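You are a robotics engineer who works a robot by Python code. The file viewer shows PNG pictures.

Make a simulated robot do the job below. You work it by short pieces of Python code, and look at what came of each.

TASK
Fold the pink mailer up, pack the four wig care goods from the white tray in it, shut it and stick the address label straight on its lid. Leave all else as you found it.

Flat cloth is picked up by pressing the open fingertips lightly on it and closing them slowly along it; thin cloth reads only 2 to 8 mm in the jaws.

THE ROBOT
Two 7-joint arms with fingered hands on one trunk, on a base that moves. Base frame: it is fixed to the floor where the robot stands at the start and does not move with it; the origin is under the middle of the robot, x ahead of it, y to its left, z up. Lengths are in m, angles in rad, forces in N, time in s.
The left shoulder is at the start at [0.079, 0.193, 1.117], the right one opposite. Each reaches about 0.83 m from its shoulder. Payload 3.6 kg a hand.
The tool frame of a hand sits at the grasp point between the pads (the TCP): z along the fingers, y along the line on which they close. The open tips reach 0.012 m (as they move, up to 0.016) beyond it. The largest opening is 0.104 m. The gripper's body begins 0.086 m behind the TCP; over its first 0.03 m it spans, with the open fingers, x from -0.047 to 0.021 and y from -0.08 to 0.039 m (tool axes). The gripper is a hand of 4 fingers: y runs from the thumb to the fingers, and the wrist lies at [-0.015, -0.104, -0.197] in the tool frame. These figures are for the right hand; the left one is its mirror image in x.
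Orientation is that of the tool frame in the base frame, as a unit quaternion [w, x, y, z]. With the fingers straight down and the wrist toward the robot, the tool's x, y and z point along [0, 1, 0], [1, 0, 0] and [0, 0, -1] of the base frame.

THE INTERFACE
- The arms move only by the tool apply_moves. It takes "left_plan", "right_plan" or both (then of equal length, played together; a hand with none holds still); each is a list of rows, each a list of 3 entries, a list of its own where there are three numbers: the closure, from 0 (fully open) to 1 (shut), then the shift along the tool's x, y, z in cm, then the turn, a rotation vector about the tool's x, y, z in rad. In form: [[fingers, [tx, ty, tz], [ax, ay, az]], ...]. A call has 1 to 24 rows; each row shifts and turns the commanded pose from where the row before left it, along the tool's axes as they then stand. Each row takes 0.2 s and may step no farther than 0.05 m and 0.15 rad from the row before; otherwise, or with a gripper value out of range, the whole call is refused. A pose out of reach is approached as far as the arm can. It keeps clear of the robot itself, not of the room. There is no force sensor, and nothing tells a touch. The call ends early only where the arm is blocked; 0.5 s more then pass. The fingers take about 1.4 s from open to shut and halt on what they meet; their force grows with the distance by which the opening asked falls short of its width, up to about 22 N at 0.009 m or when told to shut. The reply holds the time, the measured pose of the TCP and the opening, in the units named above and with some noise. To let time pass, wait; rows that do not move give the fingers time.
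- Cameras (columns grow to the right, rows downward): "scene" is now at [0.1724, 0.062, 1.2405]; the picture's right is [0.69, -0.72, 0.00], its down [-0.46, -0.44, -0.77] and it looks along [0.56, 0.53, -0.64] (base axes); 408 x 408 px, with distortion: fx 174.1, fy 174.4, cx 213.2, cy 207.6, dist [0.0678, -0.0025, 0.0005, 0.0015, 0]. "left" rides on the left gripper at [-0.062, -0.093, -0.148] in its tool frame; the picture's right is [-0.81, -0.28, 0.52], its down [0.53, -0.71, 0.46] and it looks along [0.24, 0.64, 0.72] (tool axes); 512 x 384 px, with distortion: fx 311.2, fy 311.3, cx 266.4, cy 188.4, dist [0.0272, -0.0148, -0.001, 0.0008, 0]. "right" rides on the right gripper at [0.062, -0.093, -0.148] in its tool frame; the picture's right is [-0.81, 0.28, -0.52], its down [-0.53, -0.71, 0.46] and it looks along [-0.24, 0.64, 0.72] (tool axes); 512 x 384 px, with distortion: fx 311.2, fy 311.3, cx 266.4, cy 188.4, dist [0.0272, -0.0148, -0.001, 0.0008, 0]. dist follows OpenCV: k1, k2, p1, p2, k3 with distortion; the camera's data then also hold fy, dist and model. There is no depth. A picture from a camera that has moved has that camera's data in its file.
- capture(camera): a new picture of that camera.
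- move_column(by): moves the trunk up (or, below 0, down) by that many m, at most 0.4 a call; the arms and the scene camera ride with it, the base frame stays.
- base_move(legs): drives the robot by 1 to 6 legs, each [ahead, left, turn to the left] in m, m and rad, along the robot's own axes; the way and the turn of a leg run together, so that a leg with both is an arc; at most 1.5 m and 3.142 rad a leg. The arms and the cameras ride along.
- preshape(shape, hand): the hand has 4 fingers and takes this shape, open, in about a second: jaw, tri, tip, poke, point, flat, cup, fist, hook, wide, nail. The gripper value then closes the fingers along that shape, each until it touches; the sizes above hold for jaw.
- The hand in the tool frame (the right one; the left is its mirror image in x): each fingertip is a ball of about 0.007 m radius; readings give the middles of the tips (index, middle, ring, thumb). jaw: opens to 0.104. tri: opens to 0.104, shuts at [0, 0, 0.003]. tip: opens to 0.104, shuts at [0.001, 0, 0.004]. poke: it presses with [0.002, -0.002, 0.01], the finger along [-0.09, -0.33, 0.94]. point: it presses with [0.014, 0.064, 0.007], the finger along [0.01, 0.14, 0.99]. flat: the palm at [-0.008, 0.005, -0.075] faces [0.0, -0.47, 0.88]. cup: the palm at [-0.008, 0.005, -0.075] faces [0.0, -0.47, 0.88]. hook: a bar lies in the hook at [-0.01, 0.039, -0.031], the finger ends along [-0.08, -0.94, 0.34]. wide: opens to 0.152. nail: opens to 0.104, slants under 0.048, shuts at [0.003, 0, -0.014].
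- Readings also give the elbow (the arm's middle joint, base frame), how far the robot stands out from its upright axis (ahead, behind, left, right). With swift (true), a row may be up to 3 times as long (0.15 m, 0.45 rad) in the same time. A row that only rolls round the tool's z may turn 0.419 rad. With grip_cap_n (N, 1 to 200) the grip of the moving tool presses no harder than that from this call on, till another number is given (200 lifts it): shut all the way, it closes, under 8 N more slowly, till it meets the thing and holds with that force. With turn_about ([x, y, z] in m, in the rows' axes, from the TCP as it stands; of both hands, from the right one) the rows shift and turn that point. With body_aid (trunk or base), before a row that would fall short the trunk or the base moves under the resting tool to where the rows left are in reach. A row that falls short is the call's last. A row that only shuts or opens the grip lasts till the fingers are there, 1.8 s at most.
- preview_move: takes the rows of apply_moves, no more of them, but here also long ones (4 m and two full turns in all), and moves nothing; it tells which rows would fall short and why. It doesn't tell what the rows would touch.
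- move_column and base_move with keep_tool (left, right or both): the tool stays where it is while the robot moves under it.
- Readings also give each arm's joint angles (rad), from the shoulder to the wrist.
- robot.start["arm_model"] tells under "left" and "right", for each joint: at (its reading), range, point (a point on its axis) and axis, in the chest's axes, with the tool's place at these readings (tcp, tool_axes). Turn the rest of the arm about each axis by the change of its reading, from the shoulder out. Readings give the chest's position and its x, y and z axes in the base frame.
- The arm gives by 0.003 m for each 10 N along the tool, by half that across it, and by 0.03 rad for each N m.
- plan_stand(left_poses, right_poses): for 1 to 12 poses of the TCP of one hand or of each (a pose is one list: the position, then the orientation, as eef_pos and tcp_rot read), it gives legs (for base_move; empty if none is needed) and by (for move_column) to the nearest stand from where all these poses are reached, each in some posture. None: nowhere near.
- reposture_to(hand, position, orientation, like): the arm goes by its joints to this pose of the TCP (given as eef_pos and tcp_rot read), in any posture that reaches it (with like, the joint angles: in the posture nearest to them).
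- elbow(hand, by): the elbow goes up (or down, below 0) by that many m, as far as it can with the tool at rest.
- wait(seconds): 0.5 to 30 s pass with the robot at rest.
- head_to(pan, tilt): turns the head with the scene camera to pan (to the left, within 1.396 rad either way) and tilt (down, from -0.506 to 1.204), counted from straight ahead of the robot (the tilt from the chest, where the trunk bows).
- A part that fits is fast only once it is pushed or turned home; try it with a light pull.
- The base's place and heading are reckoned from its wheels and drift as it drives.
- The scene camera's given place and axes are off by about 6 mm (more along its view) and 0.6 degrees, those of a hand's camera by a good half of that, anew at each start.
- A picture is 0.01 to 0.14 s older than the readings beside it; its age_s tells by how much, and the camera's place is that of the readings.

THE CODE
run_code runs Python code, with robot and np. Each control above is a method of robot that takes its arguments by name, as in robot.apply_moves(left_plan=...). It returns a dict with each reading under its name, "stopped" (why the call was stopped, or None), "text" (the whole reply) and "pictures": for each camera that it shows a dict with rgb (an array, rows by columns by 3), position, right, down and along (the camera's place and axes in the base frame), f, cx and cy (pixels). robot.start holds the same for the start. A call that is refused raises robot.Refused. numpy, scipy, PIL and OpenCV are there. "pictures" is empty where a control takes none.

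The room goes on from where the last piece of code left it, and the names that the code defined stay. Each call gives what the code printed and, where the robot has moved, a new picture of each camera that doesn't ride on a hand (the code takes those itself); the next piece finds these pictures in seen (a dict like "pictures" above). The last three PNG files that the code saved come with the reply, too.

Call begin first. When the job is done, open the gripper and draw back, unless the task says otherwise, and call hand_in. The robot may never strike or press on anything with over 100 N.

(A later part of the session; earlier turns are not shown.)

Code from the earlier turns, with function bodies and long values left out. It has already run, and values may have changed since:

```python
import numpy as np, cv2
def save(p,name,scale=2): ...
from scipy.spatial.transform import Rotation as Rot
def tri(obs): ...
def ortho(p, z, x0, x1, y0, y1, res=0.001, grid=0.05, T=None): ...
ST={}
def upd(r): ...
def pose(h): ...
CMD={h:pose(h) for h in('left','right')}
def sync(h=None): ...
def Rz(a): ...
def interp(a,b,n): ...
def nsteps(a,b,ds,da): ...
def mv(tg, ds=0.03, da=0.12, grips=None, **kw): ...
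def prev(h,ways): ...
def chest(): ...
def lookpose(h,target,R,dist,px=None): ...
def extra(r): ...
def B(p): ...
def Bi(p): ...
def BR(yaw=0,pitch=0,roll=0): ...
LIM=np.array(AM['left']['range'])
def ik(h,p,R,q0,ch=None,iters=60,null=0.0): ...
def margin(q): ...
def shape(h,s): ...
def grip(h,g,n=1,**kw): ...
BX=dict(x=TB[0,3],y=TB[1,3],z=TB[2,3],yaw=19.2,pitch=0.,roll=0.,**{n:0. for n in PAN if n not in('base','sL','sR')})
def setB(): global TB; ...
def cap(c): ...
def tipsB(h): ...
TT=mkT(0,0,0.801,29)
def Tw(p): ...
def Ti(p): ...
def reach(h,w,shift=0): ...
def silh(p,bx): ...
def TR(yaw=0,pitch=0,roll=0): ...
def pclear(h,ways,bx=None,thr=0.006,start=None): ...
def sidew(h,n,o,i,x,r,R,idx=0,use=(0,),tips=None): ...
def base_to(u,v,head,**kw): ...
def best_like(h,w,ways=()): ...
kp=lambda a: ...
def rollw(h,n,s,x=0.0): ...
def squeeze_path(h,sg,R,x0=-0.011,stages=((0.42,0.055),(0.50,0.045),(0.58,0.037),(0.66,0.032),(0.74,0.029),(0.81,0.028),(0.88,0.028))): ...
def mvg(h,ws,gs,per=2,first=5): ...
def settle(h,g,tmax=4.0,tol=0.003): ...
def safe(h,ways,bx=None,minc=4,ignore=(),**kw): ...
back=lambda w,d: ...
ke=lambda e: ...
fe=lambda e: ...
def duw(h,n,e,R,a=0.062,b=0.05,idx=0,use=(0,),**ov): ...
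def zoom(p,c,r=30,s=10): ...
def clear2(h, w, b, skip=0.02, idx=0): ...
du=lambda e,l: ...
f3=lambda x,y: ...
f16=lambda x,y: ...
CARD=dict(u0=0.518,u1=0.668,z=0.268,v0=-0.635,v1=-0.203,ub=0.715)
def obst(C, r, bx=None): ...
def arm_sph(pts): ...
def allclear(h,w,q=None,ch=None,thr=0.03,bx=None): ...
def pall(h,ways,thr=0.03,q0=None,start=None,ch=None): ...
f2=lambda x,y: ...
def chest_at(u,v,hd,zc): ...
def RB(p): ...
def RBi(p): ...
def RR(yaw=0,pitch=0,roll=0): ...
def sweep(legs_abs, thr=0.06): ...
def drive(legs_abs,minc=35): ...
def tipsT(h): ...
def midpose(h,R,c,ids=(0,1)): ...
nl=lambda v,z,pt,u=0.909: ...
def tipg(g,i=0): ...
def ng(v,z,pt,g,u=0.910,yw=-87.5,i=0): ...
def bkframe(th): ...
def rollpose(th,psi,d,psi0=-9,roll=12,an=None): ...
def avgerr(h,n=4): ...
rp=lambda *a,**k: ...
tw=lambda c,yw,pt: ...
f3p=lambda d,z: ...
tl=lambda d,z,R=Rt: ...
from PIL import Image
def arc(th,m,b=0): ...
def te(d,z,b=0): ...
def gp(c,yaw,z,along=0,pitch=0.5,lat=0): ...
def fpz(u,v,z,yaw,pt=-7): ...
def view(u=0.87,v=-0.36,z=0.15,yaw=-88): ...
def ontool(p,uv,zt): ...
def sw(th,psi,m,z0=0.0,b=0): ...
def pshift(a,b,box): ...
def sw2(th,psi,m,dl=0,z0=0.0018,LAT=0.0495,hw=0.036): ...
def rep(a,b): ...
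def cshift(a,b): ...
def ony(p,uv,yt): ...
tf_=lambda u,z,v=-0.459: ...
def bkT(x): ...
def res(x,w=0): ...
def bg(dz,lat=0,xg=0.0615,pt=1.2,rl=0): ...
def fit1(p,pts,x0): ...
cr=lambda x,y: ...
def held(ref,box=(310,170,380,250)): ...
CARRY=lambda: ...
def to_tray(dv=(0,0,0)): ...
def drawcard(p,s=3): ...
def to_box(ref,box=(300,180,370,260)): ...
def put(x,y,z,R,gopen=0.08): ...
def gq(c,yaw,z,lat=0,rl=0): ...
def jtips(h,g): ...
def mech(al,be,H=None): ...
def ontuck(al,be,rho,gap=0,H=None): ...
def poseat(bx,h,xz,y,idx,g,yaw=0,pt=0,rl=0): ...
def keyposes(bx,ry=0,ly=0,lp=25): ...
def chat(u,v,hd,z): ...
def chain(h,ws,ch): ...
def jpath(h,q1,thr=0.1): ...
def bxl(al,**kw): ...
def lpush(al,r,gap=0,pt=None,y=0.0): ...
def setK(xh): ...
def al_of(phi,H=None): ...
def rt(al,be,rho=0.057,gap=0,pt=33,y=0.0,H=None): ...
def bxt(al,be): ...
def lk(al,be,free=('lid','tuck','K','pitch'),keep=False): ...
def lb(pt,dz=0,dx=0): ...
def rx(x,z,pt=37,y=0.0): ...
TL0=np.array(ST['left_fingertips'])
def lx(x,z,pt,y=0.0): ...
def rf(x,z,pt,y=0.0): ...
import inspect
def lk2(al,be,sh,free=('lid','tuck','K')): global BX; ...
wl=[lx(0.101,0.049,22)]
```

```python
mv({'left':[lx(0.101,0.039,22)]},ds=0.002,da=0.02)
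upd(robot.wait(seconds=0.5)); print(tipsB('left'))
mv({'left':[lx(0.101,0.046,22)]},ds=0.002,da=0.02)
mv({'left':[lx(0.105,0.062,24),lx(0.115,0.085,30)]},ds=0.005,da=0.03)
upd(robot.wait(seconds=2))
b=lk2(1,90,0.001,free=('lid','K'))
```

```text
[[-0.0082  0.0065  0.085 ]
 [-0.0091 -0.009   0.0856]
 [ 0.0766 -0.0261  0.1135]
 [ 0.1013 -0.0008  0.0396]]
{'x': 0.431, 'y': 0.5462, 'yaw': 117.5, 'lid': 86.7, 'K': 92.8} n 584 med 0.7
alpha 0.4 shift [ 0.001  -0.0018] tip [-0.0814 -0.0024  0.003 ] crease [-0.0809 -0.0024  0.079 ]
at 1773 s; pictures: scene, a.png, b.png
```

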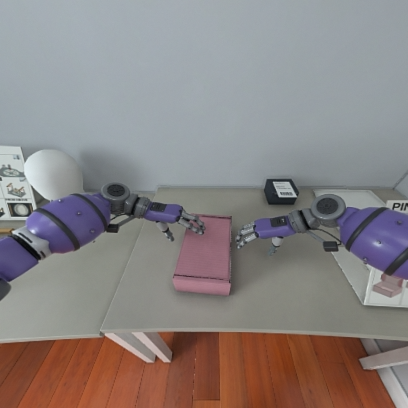

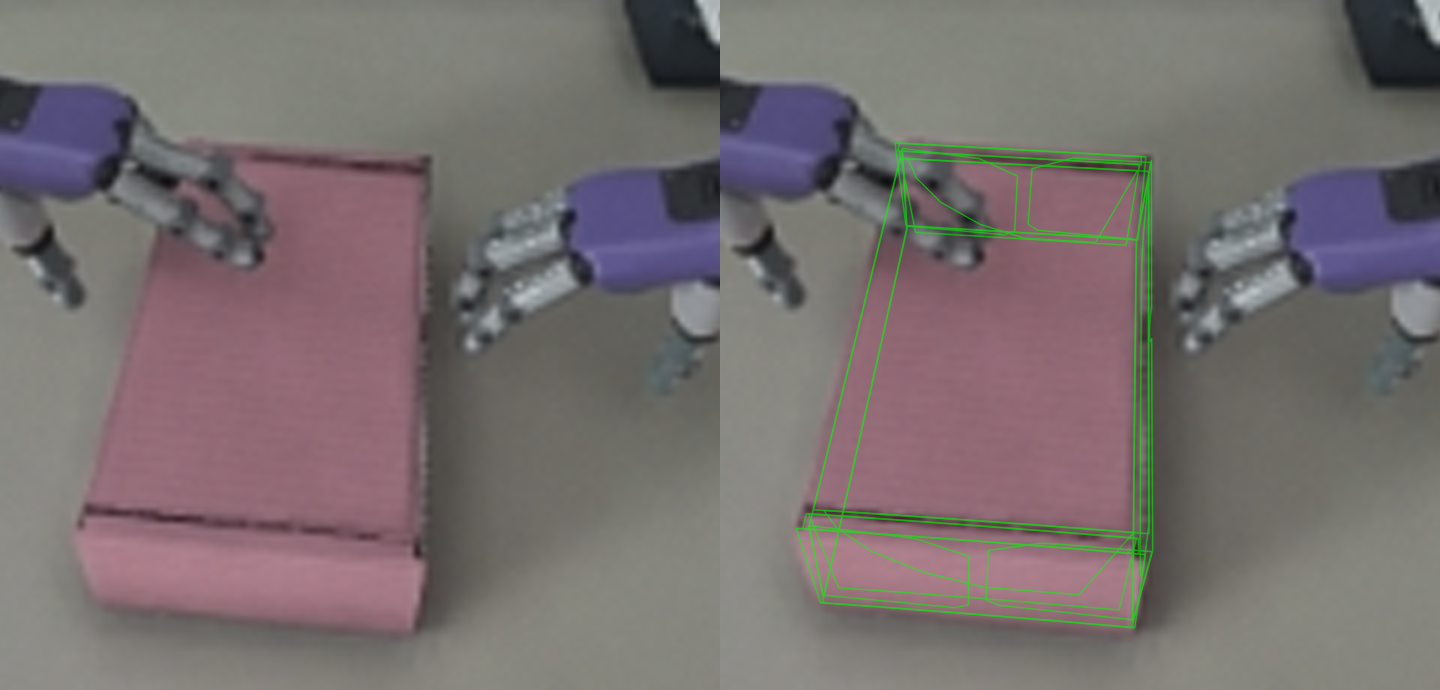

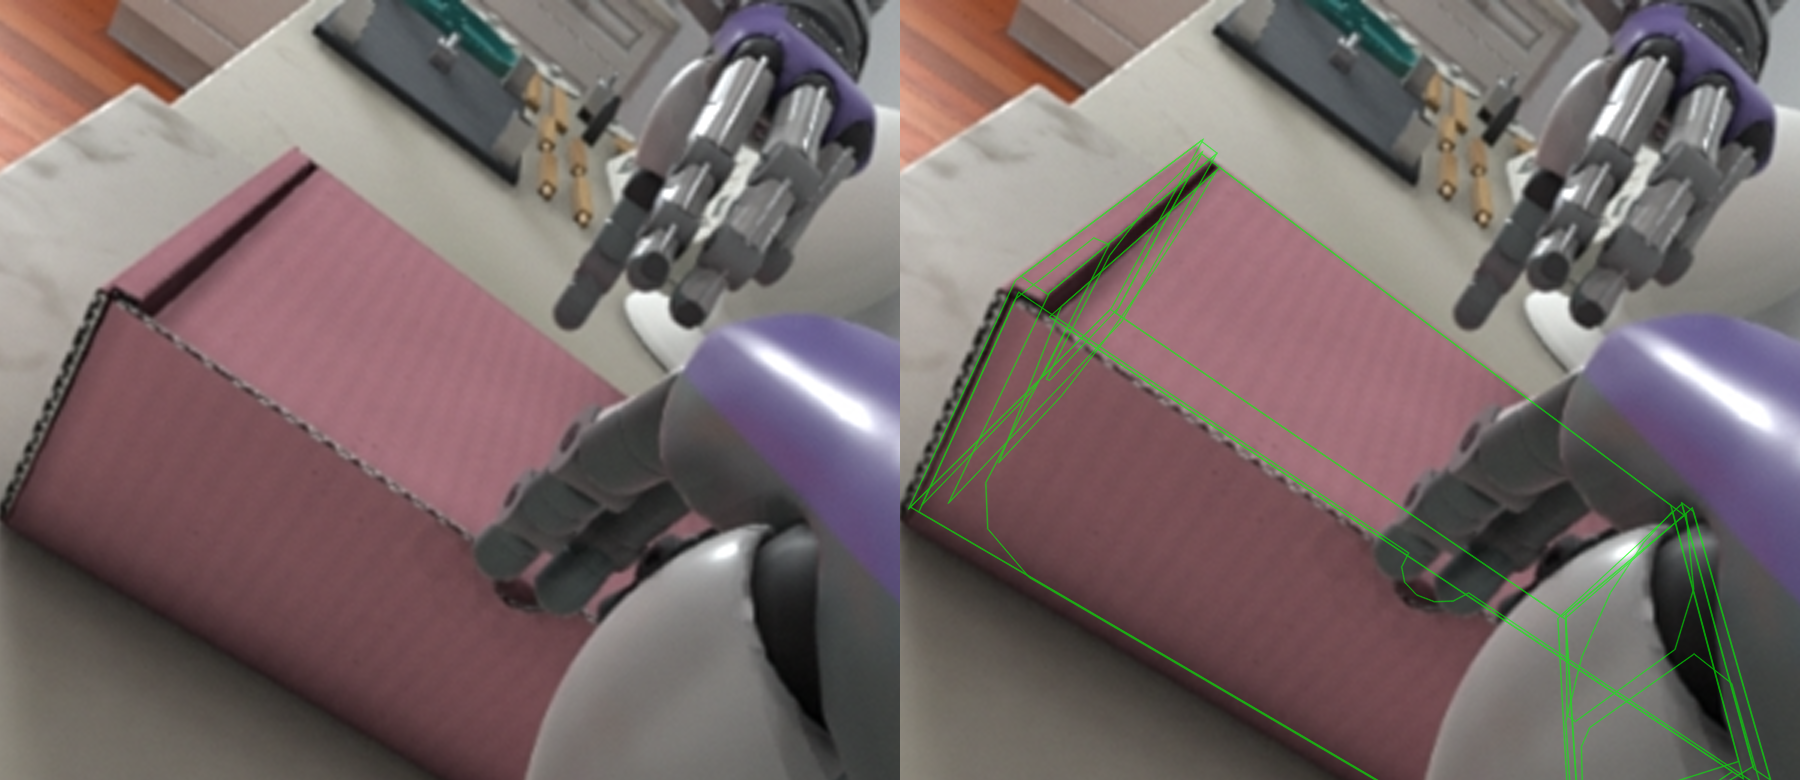

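```python
BX.update(x=0.4300,y=0.5455,yaw=117.5,K=91.0,lid=89.5,tuck=90); setB()
safe('right',[rf(-0.135,0.115,15),rf(-0.14,0.17,20)],ignore=('card',))
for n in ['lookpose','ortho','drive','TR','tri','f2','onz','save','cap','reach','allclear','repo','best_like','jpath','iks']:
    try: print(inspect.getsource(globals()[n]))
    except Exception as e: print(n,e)
print(CARD)
import os; print(sorted(os.listdir('.'))[:100])
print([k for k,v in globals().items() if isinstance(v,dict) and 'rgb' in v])
```

```text
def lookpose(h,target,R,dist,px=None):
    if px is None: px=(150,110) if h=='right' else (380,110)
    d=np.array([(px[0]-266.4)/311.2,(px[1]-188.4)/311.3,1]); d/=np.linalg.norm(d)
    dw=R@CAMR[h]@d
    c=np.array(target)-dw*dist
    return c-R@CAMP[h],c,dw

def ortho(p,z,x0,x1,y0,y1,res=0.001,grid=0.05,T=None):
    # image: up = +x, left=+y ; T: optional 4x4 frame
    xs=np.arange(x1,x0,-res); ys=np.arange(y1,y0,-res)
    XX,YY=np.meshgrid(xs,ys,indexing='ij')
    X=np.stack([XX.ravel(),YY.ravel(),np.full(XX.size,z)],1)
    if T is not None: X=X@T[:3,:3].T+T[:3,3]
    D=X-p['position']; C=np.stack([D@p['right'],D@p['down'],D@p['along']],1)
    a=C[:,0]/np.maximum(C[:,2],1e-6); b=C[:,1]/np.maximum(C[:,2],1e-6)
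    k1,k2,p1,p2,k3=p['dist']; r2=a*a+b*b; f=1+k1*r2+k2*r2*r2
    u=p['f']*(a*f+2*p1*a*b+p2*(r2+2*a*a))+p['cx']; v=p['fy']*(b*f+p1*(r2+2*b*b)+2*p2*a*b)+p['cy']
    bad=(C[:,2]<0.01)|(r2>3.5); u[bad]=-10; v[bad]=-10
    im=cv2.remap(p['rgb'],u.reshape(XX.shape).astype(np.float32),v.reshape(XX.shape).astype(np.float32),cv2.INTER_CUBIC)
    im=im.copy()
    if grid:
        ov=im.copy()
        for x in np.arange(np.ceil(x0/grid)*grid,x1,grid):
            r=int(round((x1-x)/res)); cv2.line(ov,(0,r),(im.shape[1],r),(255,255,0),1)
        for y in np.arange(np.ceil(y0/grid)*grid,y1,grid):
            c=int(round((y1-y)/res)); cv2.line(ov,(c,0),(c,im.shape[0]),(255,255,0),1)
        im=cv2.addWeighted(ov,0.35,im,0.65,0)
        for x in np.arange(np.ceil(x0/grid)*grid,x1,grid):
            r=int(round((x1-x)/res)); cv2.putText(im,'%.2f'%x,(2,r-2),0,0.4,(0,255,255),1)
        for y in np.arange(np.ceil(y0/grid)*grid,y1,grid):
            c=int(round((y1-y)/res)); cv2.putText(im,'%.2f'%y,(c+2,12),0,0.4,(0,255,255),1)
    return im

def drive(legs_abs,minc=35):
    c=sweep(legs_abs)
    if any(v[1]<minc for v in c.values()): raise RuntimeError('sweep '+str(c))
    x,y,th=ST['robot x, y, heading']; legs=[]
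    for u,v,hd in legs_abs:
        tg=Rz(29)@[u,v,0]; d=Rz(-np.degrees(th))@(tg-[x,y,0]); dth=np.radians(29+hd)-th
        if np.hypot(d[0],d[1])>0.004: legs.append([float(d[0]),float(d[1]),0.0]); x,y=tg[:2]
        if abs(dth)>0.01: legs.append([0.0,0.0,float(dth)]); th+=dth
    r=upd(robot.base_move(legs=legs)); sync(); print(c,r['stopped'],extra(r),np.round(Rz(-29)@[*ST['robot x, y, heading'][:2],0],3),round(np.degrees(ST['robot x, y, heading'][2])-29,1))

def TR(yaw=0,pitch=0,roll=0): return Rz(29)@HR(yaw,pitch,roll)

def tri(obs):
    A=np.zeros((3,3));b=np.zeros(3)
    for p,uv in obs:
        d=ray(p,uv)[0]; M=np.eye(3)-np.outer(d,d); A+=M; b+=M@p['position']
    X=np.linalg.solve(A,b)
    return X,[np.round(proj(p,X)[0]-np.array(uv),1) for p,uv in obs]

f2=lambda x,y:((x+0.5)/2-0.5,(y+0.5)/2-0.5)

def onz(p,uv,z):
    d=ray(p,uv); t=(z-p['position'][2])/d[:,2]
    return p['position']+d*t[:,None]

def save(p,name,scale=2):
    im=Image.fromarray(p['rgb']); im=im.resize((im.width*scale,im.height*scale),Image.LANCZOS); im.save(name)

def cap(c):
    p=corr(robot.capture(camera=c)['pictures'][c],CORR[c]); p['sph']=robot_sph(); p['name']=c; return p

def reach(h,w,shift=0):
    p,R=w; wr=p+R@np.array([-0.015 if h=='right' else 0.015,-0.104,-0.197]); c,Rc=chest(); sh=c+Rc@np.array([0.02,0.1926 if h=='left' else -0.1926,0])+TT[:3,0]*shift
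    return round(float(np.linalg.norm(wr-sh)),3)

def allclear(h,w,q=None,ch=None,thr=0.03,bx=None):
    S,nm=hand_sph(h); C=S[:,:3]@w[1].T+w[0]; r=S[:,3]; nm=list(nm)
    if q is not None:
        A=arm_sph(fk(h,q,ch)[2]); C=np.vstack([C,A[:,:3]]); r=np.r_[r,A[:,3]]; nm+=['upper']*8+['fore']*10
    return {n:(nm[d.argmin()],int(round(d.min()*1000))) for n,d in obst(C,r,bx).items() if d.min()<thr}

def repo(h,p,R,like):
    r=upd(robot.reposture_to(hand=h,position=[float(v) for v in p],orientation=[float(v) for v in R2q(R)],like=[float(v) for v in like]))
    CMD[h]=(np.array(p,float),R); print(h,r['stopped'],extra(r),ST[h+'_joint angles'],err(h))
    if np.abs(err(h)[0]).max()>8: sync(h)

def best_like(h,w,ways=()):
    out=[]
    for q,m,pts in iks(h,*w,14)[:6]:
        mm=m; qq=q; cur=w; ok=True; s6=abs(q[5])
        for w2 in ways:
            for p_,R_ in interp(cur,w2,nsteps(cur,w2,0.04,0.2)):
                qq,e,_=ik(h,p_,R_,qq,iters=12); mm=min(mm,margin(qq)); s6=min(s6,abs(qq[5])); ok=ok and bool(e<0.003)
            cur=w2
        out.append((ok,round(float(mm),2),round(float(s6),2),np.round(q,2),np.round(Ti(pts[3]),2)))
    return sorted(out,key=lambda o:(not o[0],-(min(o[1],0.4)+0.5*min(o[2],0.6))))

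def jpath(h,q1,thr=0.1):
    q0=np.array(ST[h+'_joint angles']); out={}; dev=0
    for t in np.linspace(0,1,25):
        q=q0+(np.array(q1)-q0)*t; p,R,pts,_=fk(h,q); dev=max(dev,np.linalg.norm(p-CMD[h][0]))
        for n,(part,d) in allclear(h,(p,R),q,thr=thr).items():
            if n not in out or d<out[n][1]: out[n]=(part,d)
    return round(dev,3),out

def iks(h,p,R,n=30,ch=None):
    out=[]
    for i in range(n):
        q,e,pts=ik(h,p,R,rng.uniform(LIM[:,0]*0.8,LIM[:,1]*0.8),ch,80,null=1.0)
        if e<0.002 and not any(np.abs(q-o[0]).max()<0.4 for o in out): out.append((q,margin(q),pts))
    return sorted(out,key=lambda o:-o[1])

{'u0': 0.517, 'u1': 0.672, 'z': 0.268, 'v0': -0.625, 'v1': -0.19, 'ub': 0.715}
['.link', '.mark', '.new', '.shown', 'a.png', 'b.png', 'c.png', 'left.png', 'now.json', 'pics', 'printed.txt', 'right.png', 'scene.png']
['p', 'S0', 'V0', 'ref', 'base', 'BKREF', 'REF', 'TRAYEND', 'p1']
at 1774 s; pictures: scene
```

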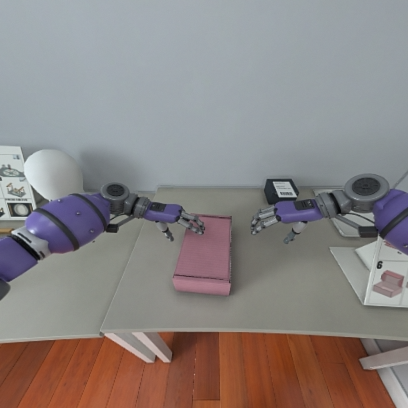

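```python
print(np.round(Ti(pose('right')[0]),3), ST['right_joint angles'], ST['left_joint angles'])
p=cap('scene')
Image.fromarray(ortho(p,0.06,0.85,1.1,-0.22,0.05,0.0004,0.02,T=TT)).save('a.png')
for yaw,pt in ((40,30),(20,30),(0,30),(-20,30),(0,15)):
    R=TR(yaw,pt); w=lookpose('right',Tw([0.96,-0.075,0.06]),R,0.27)
    print(yaw,pt,np.round(Ti(w[0]),3),np.round(Ti(w[1]),3),reach('right',(w[0],R)),allclear('right',(w[0],R),thr=0.05))
```

```text
[0.624 0.081 0.159] [1.304, 0.937, -1.044, 1.553, 2.136, -1.112, -1.271] [1.21, 0.74, -0.983, 1.278, 2.239, -1.183, -1.524]
40 30 [ 0.955 -0.222  0.061] [ 0.797 -0.274  0.142] 0.775 {'table': ('th', 25), 'wallB': ('f2', 40), 'dark': ('f0', 33)}
20 30 [ 0.905 -0.211  0.061] [ 0.739 -0.206  0.142] 0.674 {'table': ('th', 25), 'dark': ('f0', 35)}
0 30 [ 0.862 -0.184  0.061] [ 0.707 -0.122  0.142] 0.587 {'card': ('wr', 2), 'table': ('th', 25), 'dark': ('f0', 33)}
-20 30 [ 0.83  -0.144  0.061] [ 0.706 -0.033  0.142] 0.532 {'table': ('th', 25)}
0 15 [ 0.865 -0.184  0.086] [ 0.737 -0.122  0.205] 0.594 {'card': ('wr', 3), 'dark': ('f0', 39)}
at 1774 s; pictures: a.png
```

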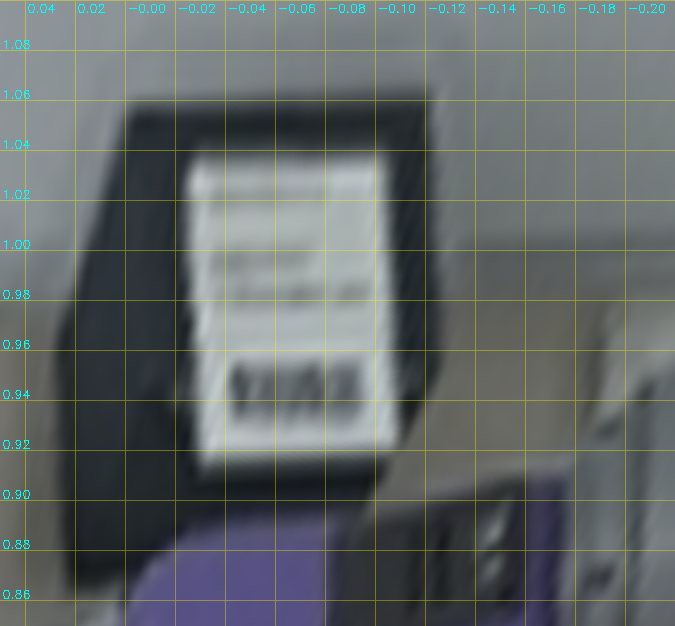

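```python
def armchk(h,ways,thr=0.05,start=None,q0=None,bx=None):
    qq=np.array(ST[h+'_joint angles']) if q0 is None else q0; cur=start or CMD[h]; out={}; mm=9; em=0
    for k,w2 in enumerate(ways):
        for p_,R_ in interp(cur,w2,nsteps(cur,w2,0.025,0.12)):
            qq,e,_=ik(h,p_,R_,qq,iters=15); mm=min(mm,margin(qq)); em=max(em,e)
            for n,(part,d) in allclear(h,(p_,R_),qq,thr=thr,bx=bx).items():
                if n not in out or d<out[n][1]: out[n]=(part,d,k)
        cur=w2
    return round(float(mm),2),round(float(em),4),np.round(qq,2),out
TP=lambda u,v,z,yaw,pt,roll=0:(Tw([u,v,z]),TR(yaw,pt,roll))
wr=[TP(0.66,0.08,0.20,60,20),TP(0.74,0.02,0.20,20,20),TP(0.80,-0.09,0.14,-15,20)]
print(armchk('right',wr)); print(prev('right',wr)[:300])
print([reach('right',w) for w in wr])
```

```text
(0.65, 0.0, array([ 1.26,  0.88, -1.03,  1.55,  0.3 , -0.94,  1.13]), {})
every row is in reach
right fingertips at the last pose, as now bent (base frame): [[0.79, 0.328, 0.952], [0.795, 0.312, 0.953], [0.798, 0.295, 0.955], [0.696, 0.299, 0.917]]
[0.413, 0.408, 0.47]
at 1774 s; pictures: scene
```

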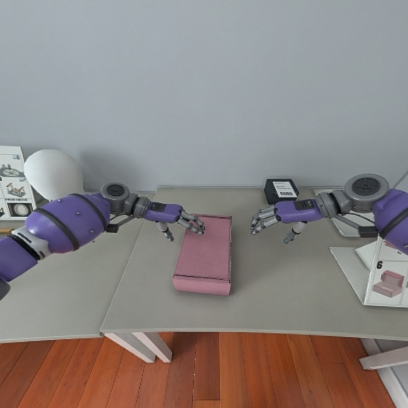

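```python
mv({'right':wr[:2]}); print(ST['right_joint angles'],np.round(Ti(ST['right_elbow']),3) if 'right_elbow' in ST else list(ST))
print(armchk('right',wr[2:]))
mv({'right':wr[2:]}); upd(robot.wait(seconds=0.5))
L1=cap('right'); save(L1,'a.png',3); print(ST['right_joint angles'])
```

```text
[1.37, 1.037, -1.108, 1.841, 0.782, -0.703, 0.616] [ 0.36  -0.223  0.348]
(0.69, 0.0, array([ 1.24,  0.88, -1.01,  1.55,  0.29, -0.95,  1.11]), {})
[1.241, 0.869, -1.005, 1.541, 0.288, -0.939, 1.114]
at 1779 s; pictures: scene, a.png
```

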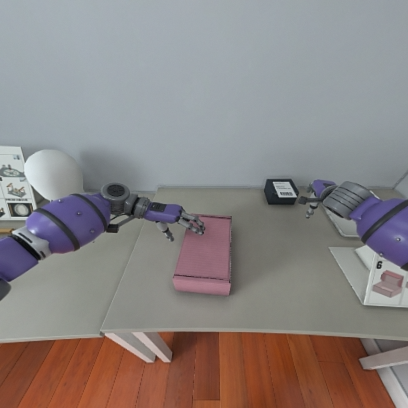

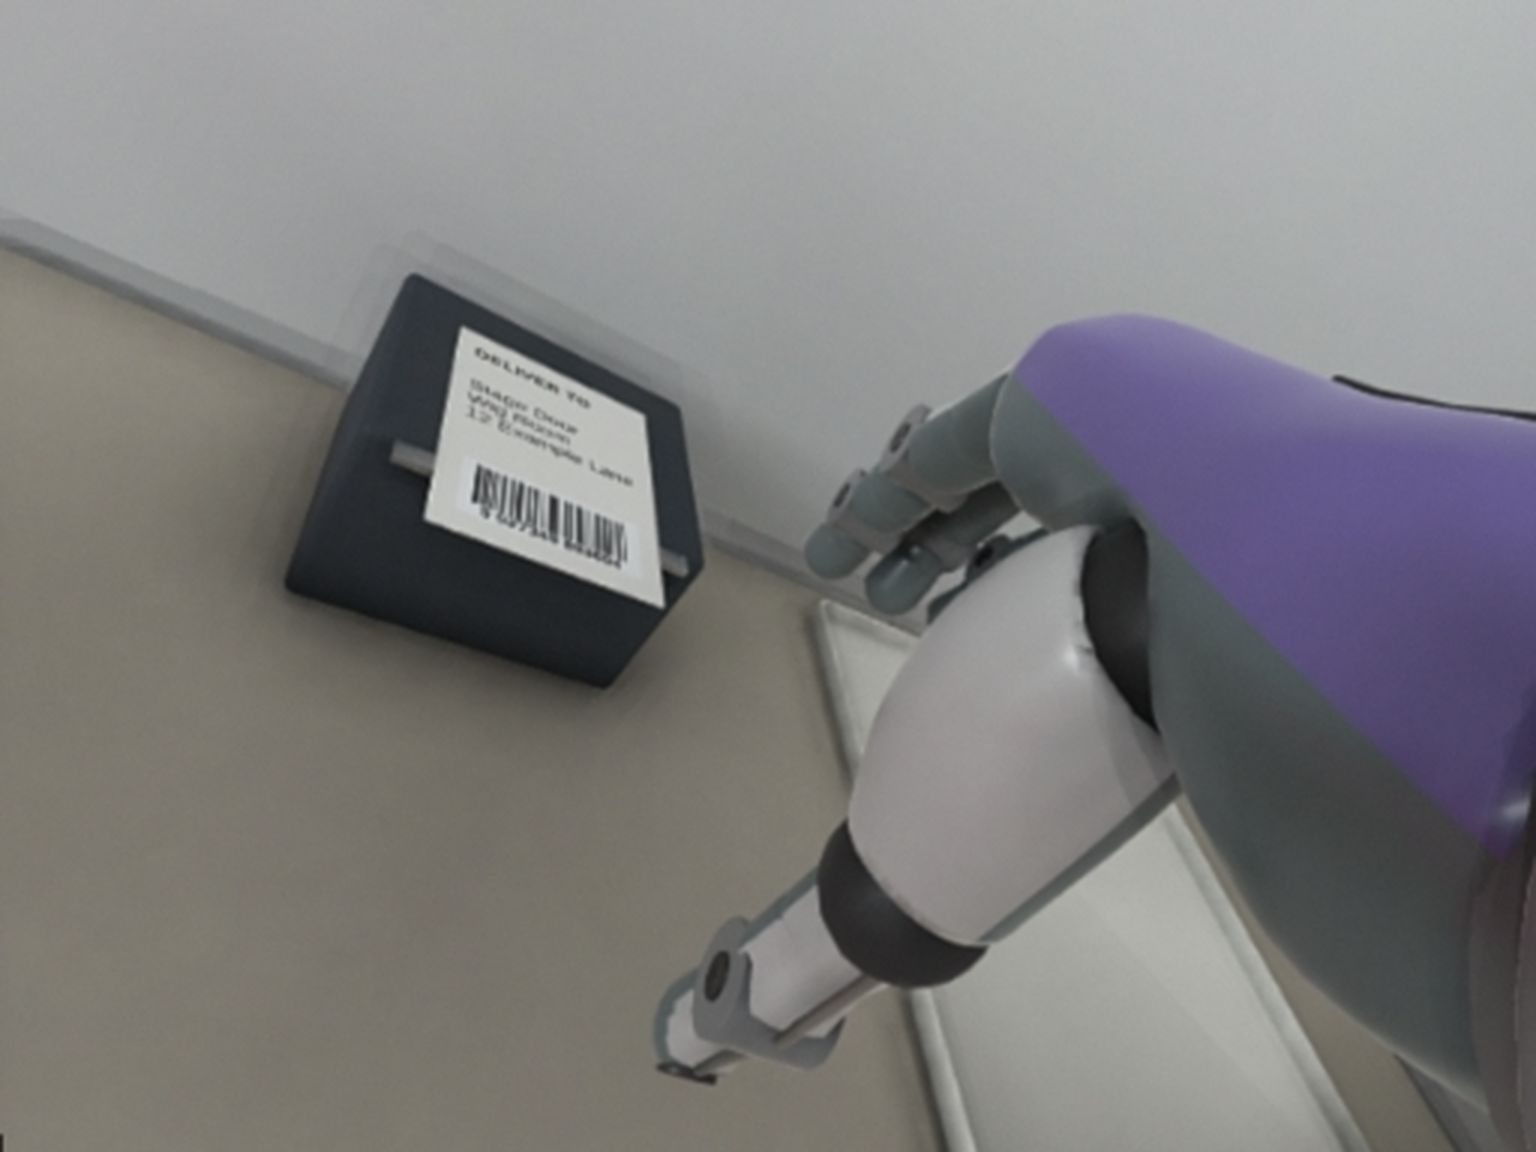

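```python
w=[TP(0.83,-0.14,0.13,-5,15)]
print(armchk('right',w)); 
w2=[TP(0.84,-0.05,0.10,-35,35)]
print(armchk('right',w2))
mv({'right':w2}); upd(robot.wait(seconds=0.5)); L2=cap('right'); save(L2,'a.png',3)
w3=[TP(0.86,-0.13,0.16,-12,8)]
c=armchk('right',w3); print(c)
if not c[3] or min(v[1] for v in c[3].values())>25:
    mv({'right':w3}); upd(robot.wait(seconds=0.5)); L3=cap('right'); save(L3,'b.png',3)
for p in (L1,L2,L3): print(np.round(Ti(p['position']),3))
```

```text
(1.07, 0.0, array([ 1.39,  0.87, -1.1 ,  1.2 ,  0.77, -0.65,  0.6 ]), {'card': ('fore', 10, 0)})
(0.82, 0.0, array([ 1.19,  0.48, -1.03,  1.22, -0.36, -1.19,  1.56]), {})
(0.88, 0.0, array([ 1.51,  0.68, -1.  ,  0.97,  0.78, -0.89,  0.52]), {'card': ('fore', 45, 0)})
[0.682 0.008 0.244]
[0.744 0.095 0.165]
[ 0.761 -0.044  0.291]
at 1783 s; pictures: scene, a.png, b.png
```

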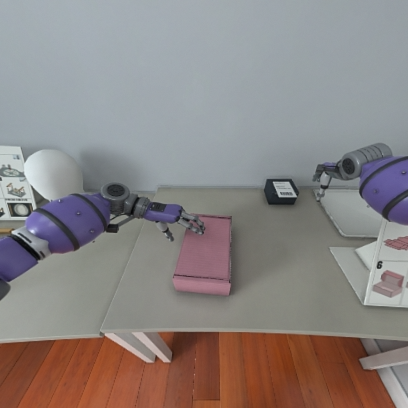

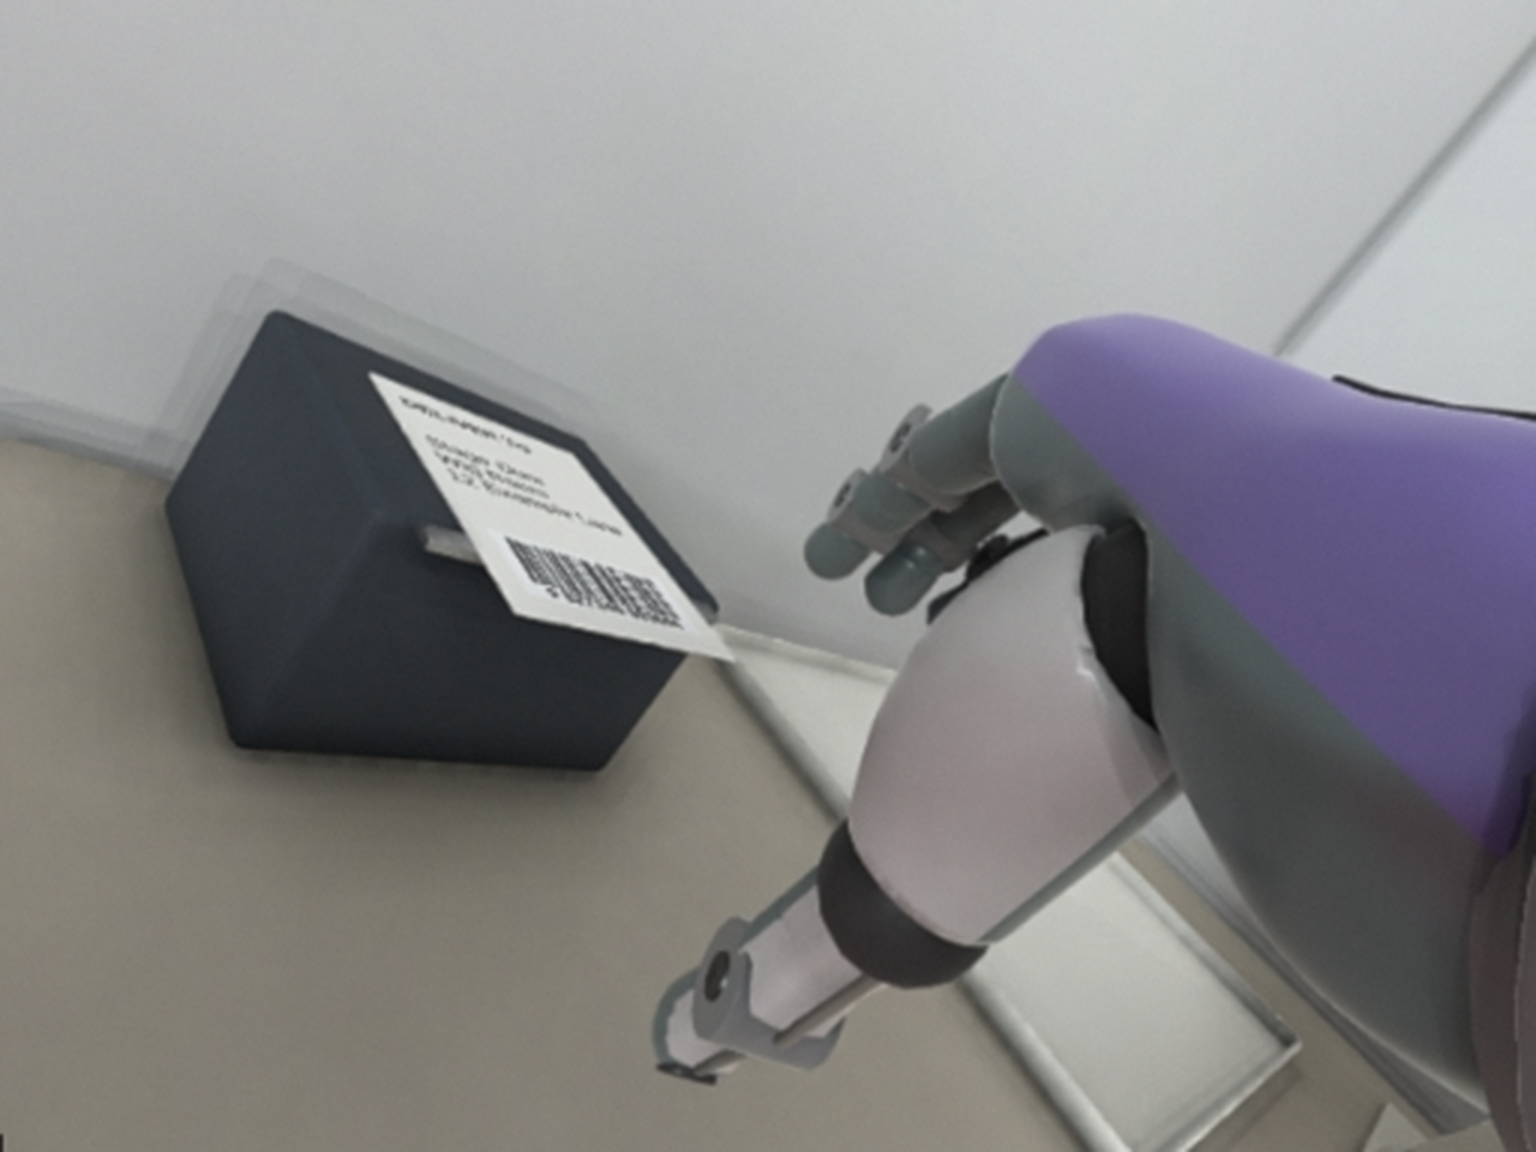

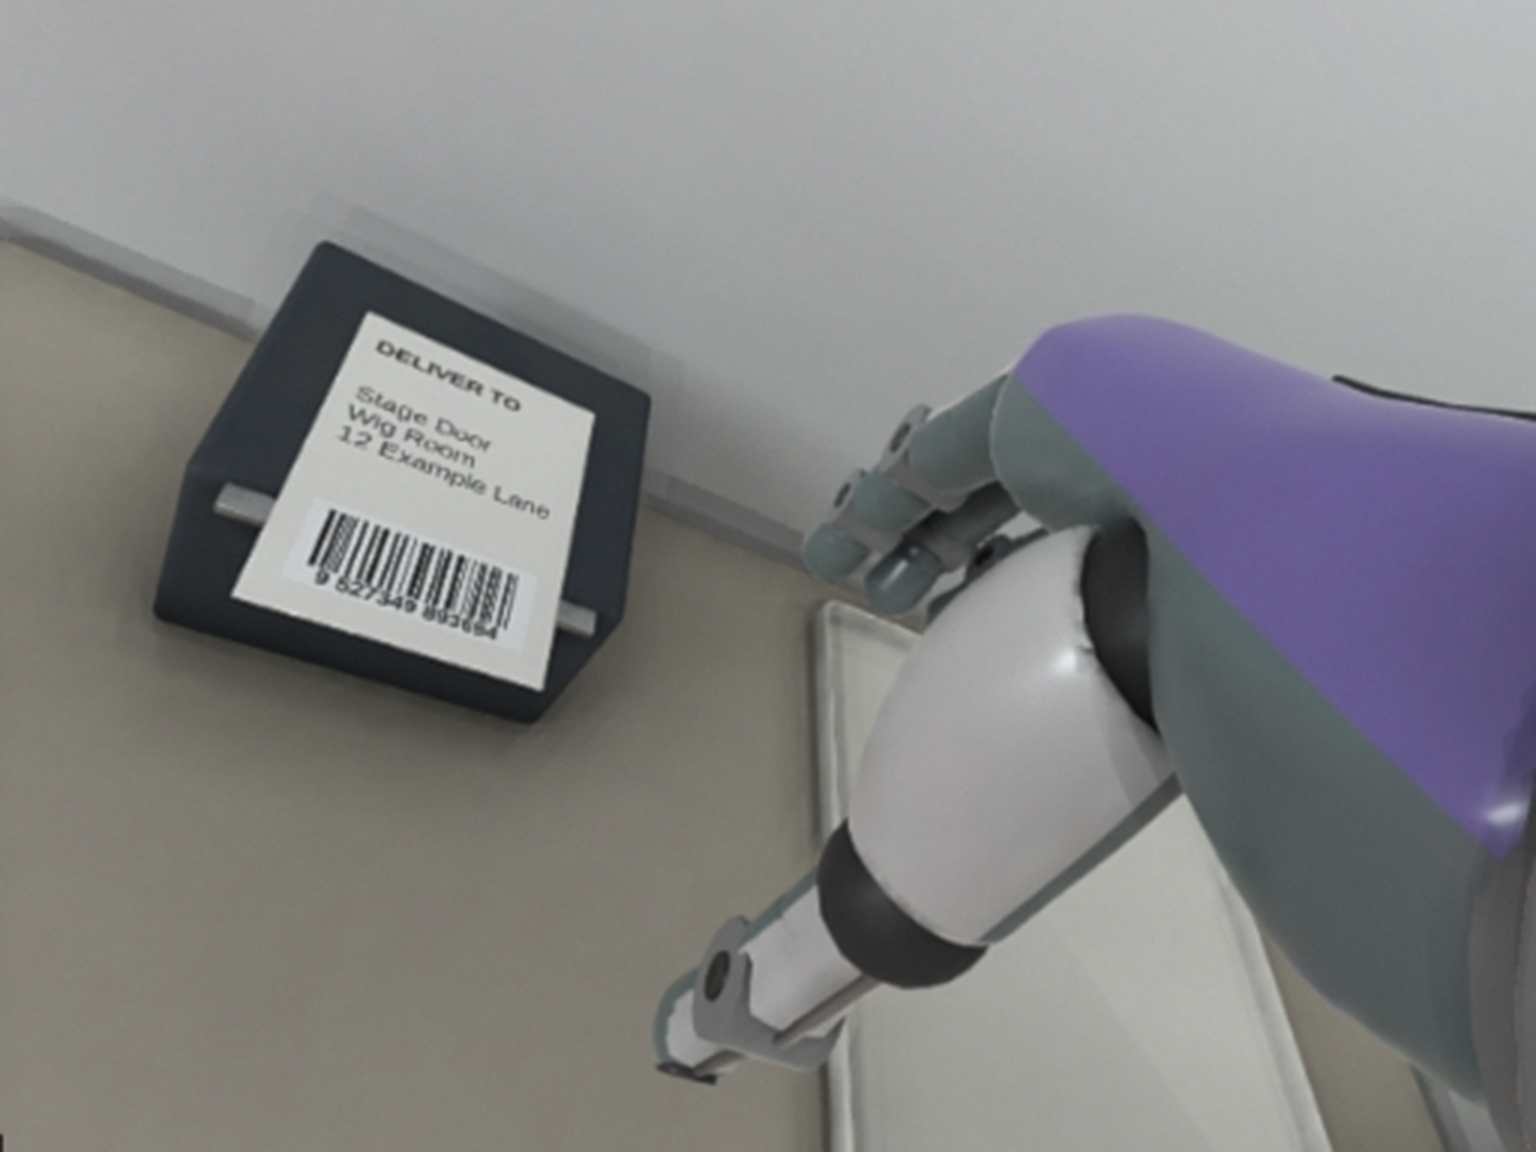

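```python
f3=lambda x,y:((x+0.5)/3-0.5,(y+0.5)/3-0.5)
obs={'BL':[(461,325),(369,372),(366,310)],'BR':[(646,415),(572,452),(595,414)],'FR':[(664,608),(737,660),(543,691)],'FL':[(424,519),(516,613),(231,596)],
'barL':[(393,449),(424,538),(219,497)],'dBL':[(413,273),(275,311),(324,240)],'dBR':[(680,407),(584,440),(651,398)],'dFLb':[(287,589),(236,745),(156,617)],'dFRb':[(608,686),(601,769),(533,723)]}
LB={}
for k,o in obs.items():
    X,e=tri([(p,f3(*uv)) for p,uv in zip((L1,L2,L3),o)]); LB[k]=X; print(k,np.round(Ti(X),4),e)
for a,b_ in (('BL','BR'),('FL','FR'),('BL','FL'),('BR','FR')): print(a,b_,round(np.linalg.norm(LB[a]-LB[b_]),4))
d=Ti(LB['BL'])+Ti(LB['BR'])-Ti(LB['FL'])-Ti(LB['FR']); print('yaw',np.degrees(np.arctan2(d[1],d[0])),'slope',np.degrees(np.arctan2(d[2],d[0])))
print(os.listdir('pics')[:10],len(os.listdir('pics')))
```

```text
BL [ 1.018  -0.0151  0.0734] [array([ 0. , -0.6]), array([-0.1,  0.3]), array([0.1, 0.3])]
BR [ 1.0242 -0.0928  0.0727] [array([ 0.1, -0.6]), array([0.3, 1.2]), array([-0.1, -0.6])]
FR [ 0.9078 -0.0989  0.0728] [array([ 0.5, -0.4]), array([0.4, 1.5]), array([-0.5, -1.1])]
FL [ 0.9027 -0.0218  0.0732] [array([ 0.2, -0.5]), array([0.1, 1. ]), array([-0.2, -0.4])]
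barL [ 0.93   -0.0084  0.0713] [array([ 0. , -0.1]), array([-0. ,  0.1]), array([-0.,  0.])]
dBL [1.0435 0.0061 0.0708] [array([ 0.1, -0.7]), array([-0.1,  0.4]), array([0. , 0.4])]
dBR [ 1.0504 -0.1118  0.0706] [array([ 0.4, -0.3]), array([0.2, 1.1]), array([-0.4, -0.8])]
dFLb [ 9.358e-01  2.000e-04 -1.000e-03] [array([-0.1, -0.4]), array([0.4, 1.1]), array([ 0.1, -0.5])]
dFRb [ 0.9433 -0.1174 -0.0012] [array([0., 0.]), array([0.4, 0.7]), array([-0.1, -0.8])]
BL BR 0.0779
FL FR 0.0773
BL FL 0.1154
BR FR 0.1165
yaw 3.165124589647506 slope 0.014463490900661706
['2211_right.json', '1335_left.png', '1658_left.png', '645_scene.json', '220_scene.json', '001_scene.png', '371_right.json', '1811_left.json', '576_scene.json', '627_left.png'] 1888
at 1783 s; pictures: none, as the robot has not moved
```

```python
print(LIM)
w=[TP(0.78,-0.02,0.20,-15,25)]; print(armchk('right',w)); mv({'right':w})
shape('right','tri') if 'h,' in inspect.getsource(shape).split('\n')[0][:14] else None
print(ST['right_fingertips'])
```

```text
[[-1.15192  2.96706]
 [-0.40143  2.56563]
 [-2.56563  2.56563]
 [ 0.03491  2.51327]
 [-2.86234  2.86234]
 [-2.00713  2.00713]
 [-3.00197  3.00197]]
(0.71, 0.0, array([ 1.26,  0.82, -0.98,  1.81,  0.17, -1.22,  1.19]), {})
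[[0.0082, 0.0576, 0.0024], [-0.0087, 0.0582, 0.0042], [-0.0252, -0.0088, -0.0513], [-0.0003, -0.0588, 0.002]]
at 1785 s; pictures: scene
```

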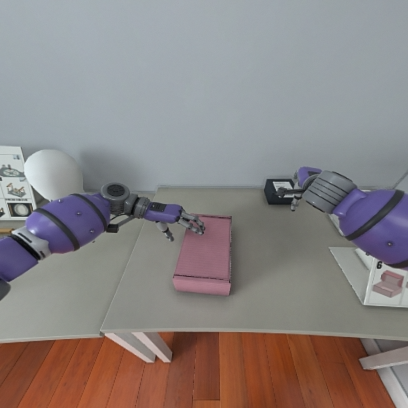

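```python
def tipavg(h,n=5):
    A=[]
    for i in range(n):
        upd(robot.wait(seconds=0.5)); A.append(ST[h+'_fingertips'])
    return np.mean(A,0)
TG={}
grip('right',0.6,grip_cap_n=10)
for g in (0.7,0.8,0.9,1.0):
    grip('right',g); TG[g]=tipavg('right',3); print(g,np.round(TG[g],4).tolist(),[ (k,v) for k,v in ST.items() if 'right' in k and 'open' in k])
save(cap('right'),'a.png',2)
grip('right',0.75); TG[0.75]=tipavg('right',3); print(np.round(TG[0.75],4).tolist())
```

```text
0.7 [[0.0089, 0.0235, 0.0057], [-0.0092, 0.022, 0.0044], [-0.0253, -0.0067, -0.0544], [0.0003, -0.023, 0.0032]] []
0.8 [[0.0093, 0.0176, 0.0031], [-0.0095, 0.0174, 0.0035], [-0.0253, -0.0067, -0.0544], [-0.0001, -0.0179, 0.0037]] []
0.9 [[0.008, 0.0122, 0.0046], [-0.0091, 0.0115, 0.0044], [-0.0252, -0.0073, -0.0551], [-0.0001, -0.0132, 0.0023]] []
1.0 [[0.0079, 0.0042, 0.0023], [-0.0095, 0.0042, 0.0035], [-0.025, -0.0052, -0.0651], [0.0002, -0.003, 0.002]] []
[[0.0085, 0.0208, 0.0045], [-0.0086, 0.0202, 0.004], [-0.0241, -0.0069, -0.0558], [0.0006, -0.0204, 0.0028]]
at 1802 s; pictures: scene, a.png
```

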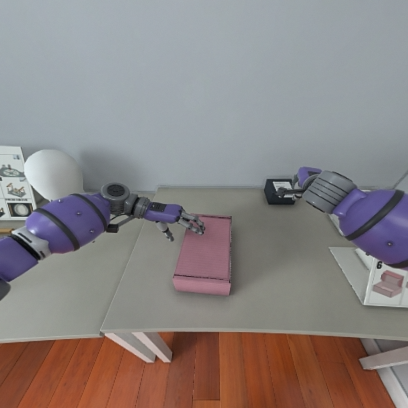

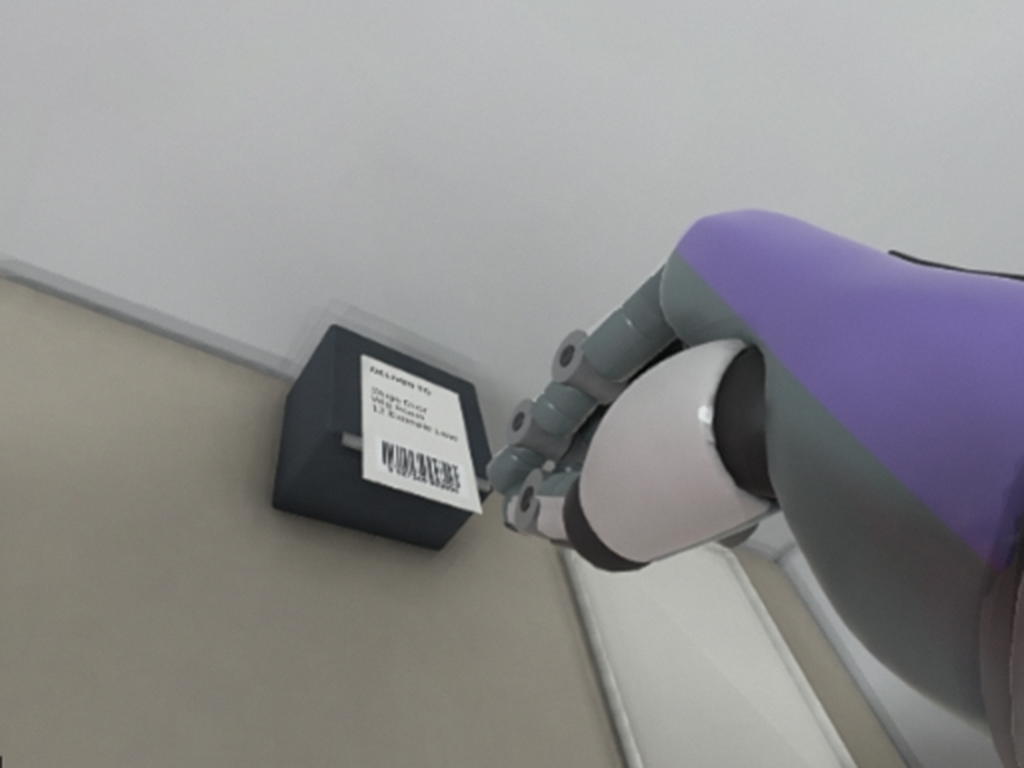

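```python
FC=(LB['FL']+LB['FR'])/2; LY=3.3; LZ=Ti(FC)[2]; LD=Rz(29+LY)@np.array([1,0,0.]); print(np.round(Ti(FC),4))
PIN=np.array([0,0,0.0035])
def pickpose(yaw,pt,depth=0.014,dz=0.0,dy=0.0):
    R=TR(yaw,pt); c=FC+LD*depth+np.cross([0,0,1],LD)*dy+[0,0,dz]; return (c-R@PIN,R)
def placepose(psi,tau,depth=0.014,xf=0.058,y=-0.012,zf=0.0785):
    # psi: label yaw minus hand yaw
    R=BR(0,90-tau); n=R[:,1]; R=Rot.from_rotvec(-n*np.radians(psi)).as_matrix()@R
    L=0.116-depth; c=B([xf-L*np.cos(np.radians(tau)),y,zf+L*np.sin(np.radians(tau))]); return (c-R@PIN,R)
c0,Rc=chest(); q0=np.array(ST['right_joint angles'])
def solve(h,w,q0,ch,start):
    qq=q0
    for p_,R_ in interp(start,w,12): qq,e,_=ik(h,p_,R_,qq,ch,iters=15)
    return qq,e
for dz in (0,-0.08,-0.15):
  for du in (0,0.06):
    ch=(c0+[0,0,dz]+TT[:3,0]*du,Rc); st=(CMD['right'][0]+[0,0,dz]+TT[:3,0]*du,CMD['right'][1])
    for yaw in (-15,-28):
        w=pickpose(yaw,66); q,e=solve('right',w,q0,ch,st)
        w2=placepose(LY-yaw,17); q2,e2=solve('right',w2,q0,ch,st)
        print(dz,du,yaw,'pick',round(e,3),round(margin(q),2),np.round(q,1),allclear('right',w,q,ch,thr=0.05))
        print('      place',round(e2,3),round(margin(q2),2),np.round(q2,1),allclear('right',w2,q2,ch,thr=0.05))
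```

```text
[ 0.9053 -0.0603  0.073 ]
0 0 -15 pick 0.042 0.01 [ 1.3  0.1 -1.2  0.  -1.7 -0.9  2.9] {'table': ('cam', 15), 'dark': ('th', 12)}
      place 0.0 0.64 [ 0.7  0.2 -0.3  1.1 -0.8  1.2  1.1] {'table': ('cam', 22), 'box': ('th', -1)}
0 0 -28 pick 0.048 0.01 [ 1.3  0.  -1.2  0.  -1.4 -1.   2.6] {'table': ('cam', 15), 'dark': ('th', 11)}
      place 0.0 0.48 [ 0.5  0.1 -0.1  1.3 -1.   1.1  1. ] {'table': ('cam', 13), 'box': ('th', -7)}
0 0.06 -15 pick 0.0 0.49 [ 1.1  0.4 -1.1  0.8 -1.4 -0.9  2.5] {'table': ('fore', 14), 'dark': ('th', 12)}
      place 0.0 0.63 [ 0.5  0.2 -0.2  1.4 -0.9  1.2  1.2] {'table': ('cam', 22), 'box': ('th', -1)}
0 0.06 -28 pick 0.0 0.58 [ 1.1  0.3 -1.2  0.6 -1.2 -1.1  2.4] {'table': ('fore', 14), 'dark': ('th', 11)}
      place 0.008 0.01 [ 1.1  0.7 -1.6  1.5 -2.3 -1.   3. ] {'table': ('cam', 13), 'box': ('th', -7)}
-0.08 0 -15 pick 0.0 0.61 [ 1.2  0.4 -1.1  0.7 -1.4 -0.8  2.4] {'table': ('fore', 14), 'dark': ('th', 12)}
      place 0.0 0.8 [ 0.7  0.4 -0.5  1.4 -0.6  1.   1.2] {'table': ('fore', 14), 'box': ('th', -1)}
-0.08 0 -28 pick 0.0 0.53 [ 1.3  0.2 -1.1  0.6 -1.1 -1.   2.2] {'table': ('fore', 14), 'dark': ('th', 11)}
      place 0.0 0.58 [ 0.5  0.2 -0.2  1.6 -1.   0.9  1.3] {'table': ('fore', -4), 'box': ('th', -7)}
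-0.08 0.06 -15 pick 0.0 0.85 [ 1.1  0.6 -1.   1.2 -1.2 -0.9  2.2] {'table': ('fore', 14), 'dark': ('th', 12)}
      place 0.0 0.79 [ 0.5  0.4 -0.3  1.7 -0.8  0.9  1.3] {'table': ('fore', 5), 'box': ('th', -1)}
-0.08 0.06 -28 pick 0.0 0.86 [ 1.1  0.5 -1.1  1.1 -1.  -1.1  2. ] {'table': ('fore', 14), 'dark': ('th', 11)}
      place 0.0 0.59 [ 0.3  0.2 -0.2  1.8 -1.   0.9  1.3] {'table': ('fore', -7), 'box': ('th', -7)}
-0.15 0 -15 pick 0.0 0.92 [ 1.2  0.5 -1.   1.  -1.1 -0.7  2. ] {'table': ('fore', 14), 'dark': ('th', 12)}
      place 0.0 0.88 [ 0.8  0.6 -0.6  1.6 -0.5  0.7  1.3] {'table': ('fore', -4), 'box': ('th', -1)}
-0.15 0 -28 pick 0.0 0.81 [ 1.3  0.4 -1.1  0.9 -1.  -1.   1.9] {'table': ('fore', 14), 'dark': ('th', 11)}
      place 0.0 0.71 [ 0.6  0.4 -0.3  1.8 -0.9  0.6  1.4] {'table': ('fore', -27), 'box': ('th', -7)}
-0.15 0.06 -15 pick 0.0 1.09 [ 1.1  0.7 -1.   1.4 -1.  -0.9  1.9] {'card': ('fore', 42), 'table': ('fore', 14), 'dark': ('th', 12)}
      place 0.0 0.64 [ 0.6  0.6 -0.4  1.9 -0.7  0.7  1.4] {'table': ('fore', -14), 'box': ('th', -1)}
-0.15 0.06 -28 pick 0.0 0.84 [ 1.2  0.6 -1.1  1.3 -0.9 -1.2  1.8] {'table': ('fore', 14), 'dark': ('th', 11)}
      place 0.0 0.5 [ 0.4  0.3 -0.2  2.  -1.1  0.7  1.5] {'table': ('fore', -34), 'box': ('th', -7)}
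at 1802 s; pictures: none, as the robot has not moved
```

```python
wl=[lx(0.13,0.15,35),lx(0.15,0.21,40)]; print(armchk('left',wl),prev('left',wl)[:25])
wr=[TP(0.80,-0.03,0.26,-15,45)]; print(armchk('right',wr),prev('right',wr)[:25])
mv({'left':wl}); mv({'right':wr})
r=upd(robot.move_column(by=-0.10)); sync(); print(r['stopped'],extra(r),ST['chest position'],ST['chest axes'])
print(np.round(Ti(pose('right')[0]),3),np.round(Ti(pose('left')[0]),3))
YAW=-13
def back(w,d,dz=0): return (w[0]-LD*d+[0,0,dz],w[1])
wr=[back(pickpose(YAW,55),0.06,0.04),back(pickpose(YAW,63),0.045),pickpose(YAW,63)]
print(armchk('right',wr)); print(prev('right',wr)[:300])
```

```text
(0.42, 0.0, array([ 1.29,  0.88, -0.84,  1.36,  2.45, -1.32, -1.41]), {'box': ('th', 43, 0)}) every row is in reach
lef
(0.65, 0.0, array([ 1.22,  0.85, -0.98,  1.86, -0.21, -1.13,  1.36]), {}) every row is in reach
rig
None [] [0.0714, 0.2963, 1.1404] [[0.7504, 0.4177, -0.5123], [-0.4864, 0.8737, 0.0], [0.4476, 0.2492, 0.8588]]
[ 0.801 -0.03   0.159] [0.643 0.374 0.152]
(0.21, 0.0, array([ 1.17, -0.19,  0.58,  1.11, -1.27,  0.24,  0.82]), {'table': ('fore', -1, 1), 'dark': ('th', 13, 2)})
every row is in reach
right fingertips at the last pose, as now bent (base frame): [[0.839, 0.406, 0.89], [0.844, 0.388, 0.89], [0.786, 0.355, 0.893], [0.823, 0.392, 0.854]]
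at 1807 s; pictures: scene
```

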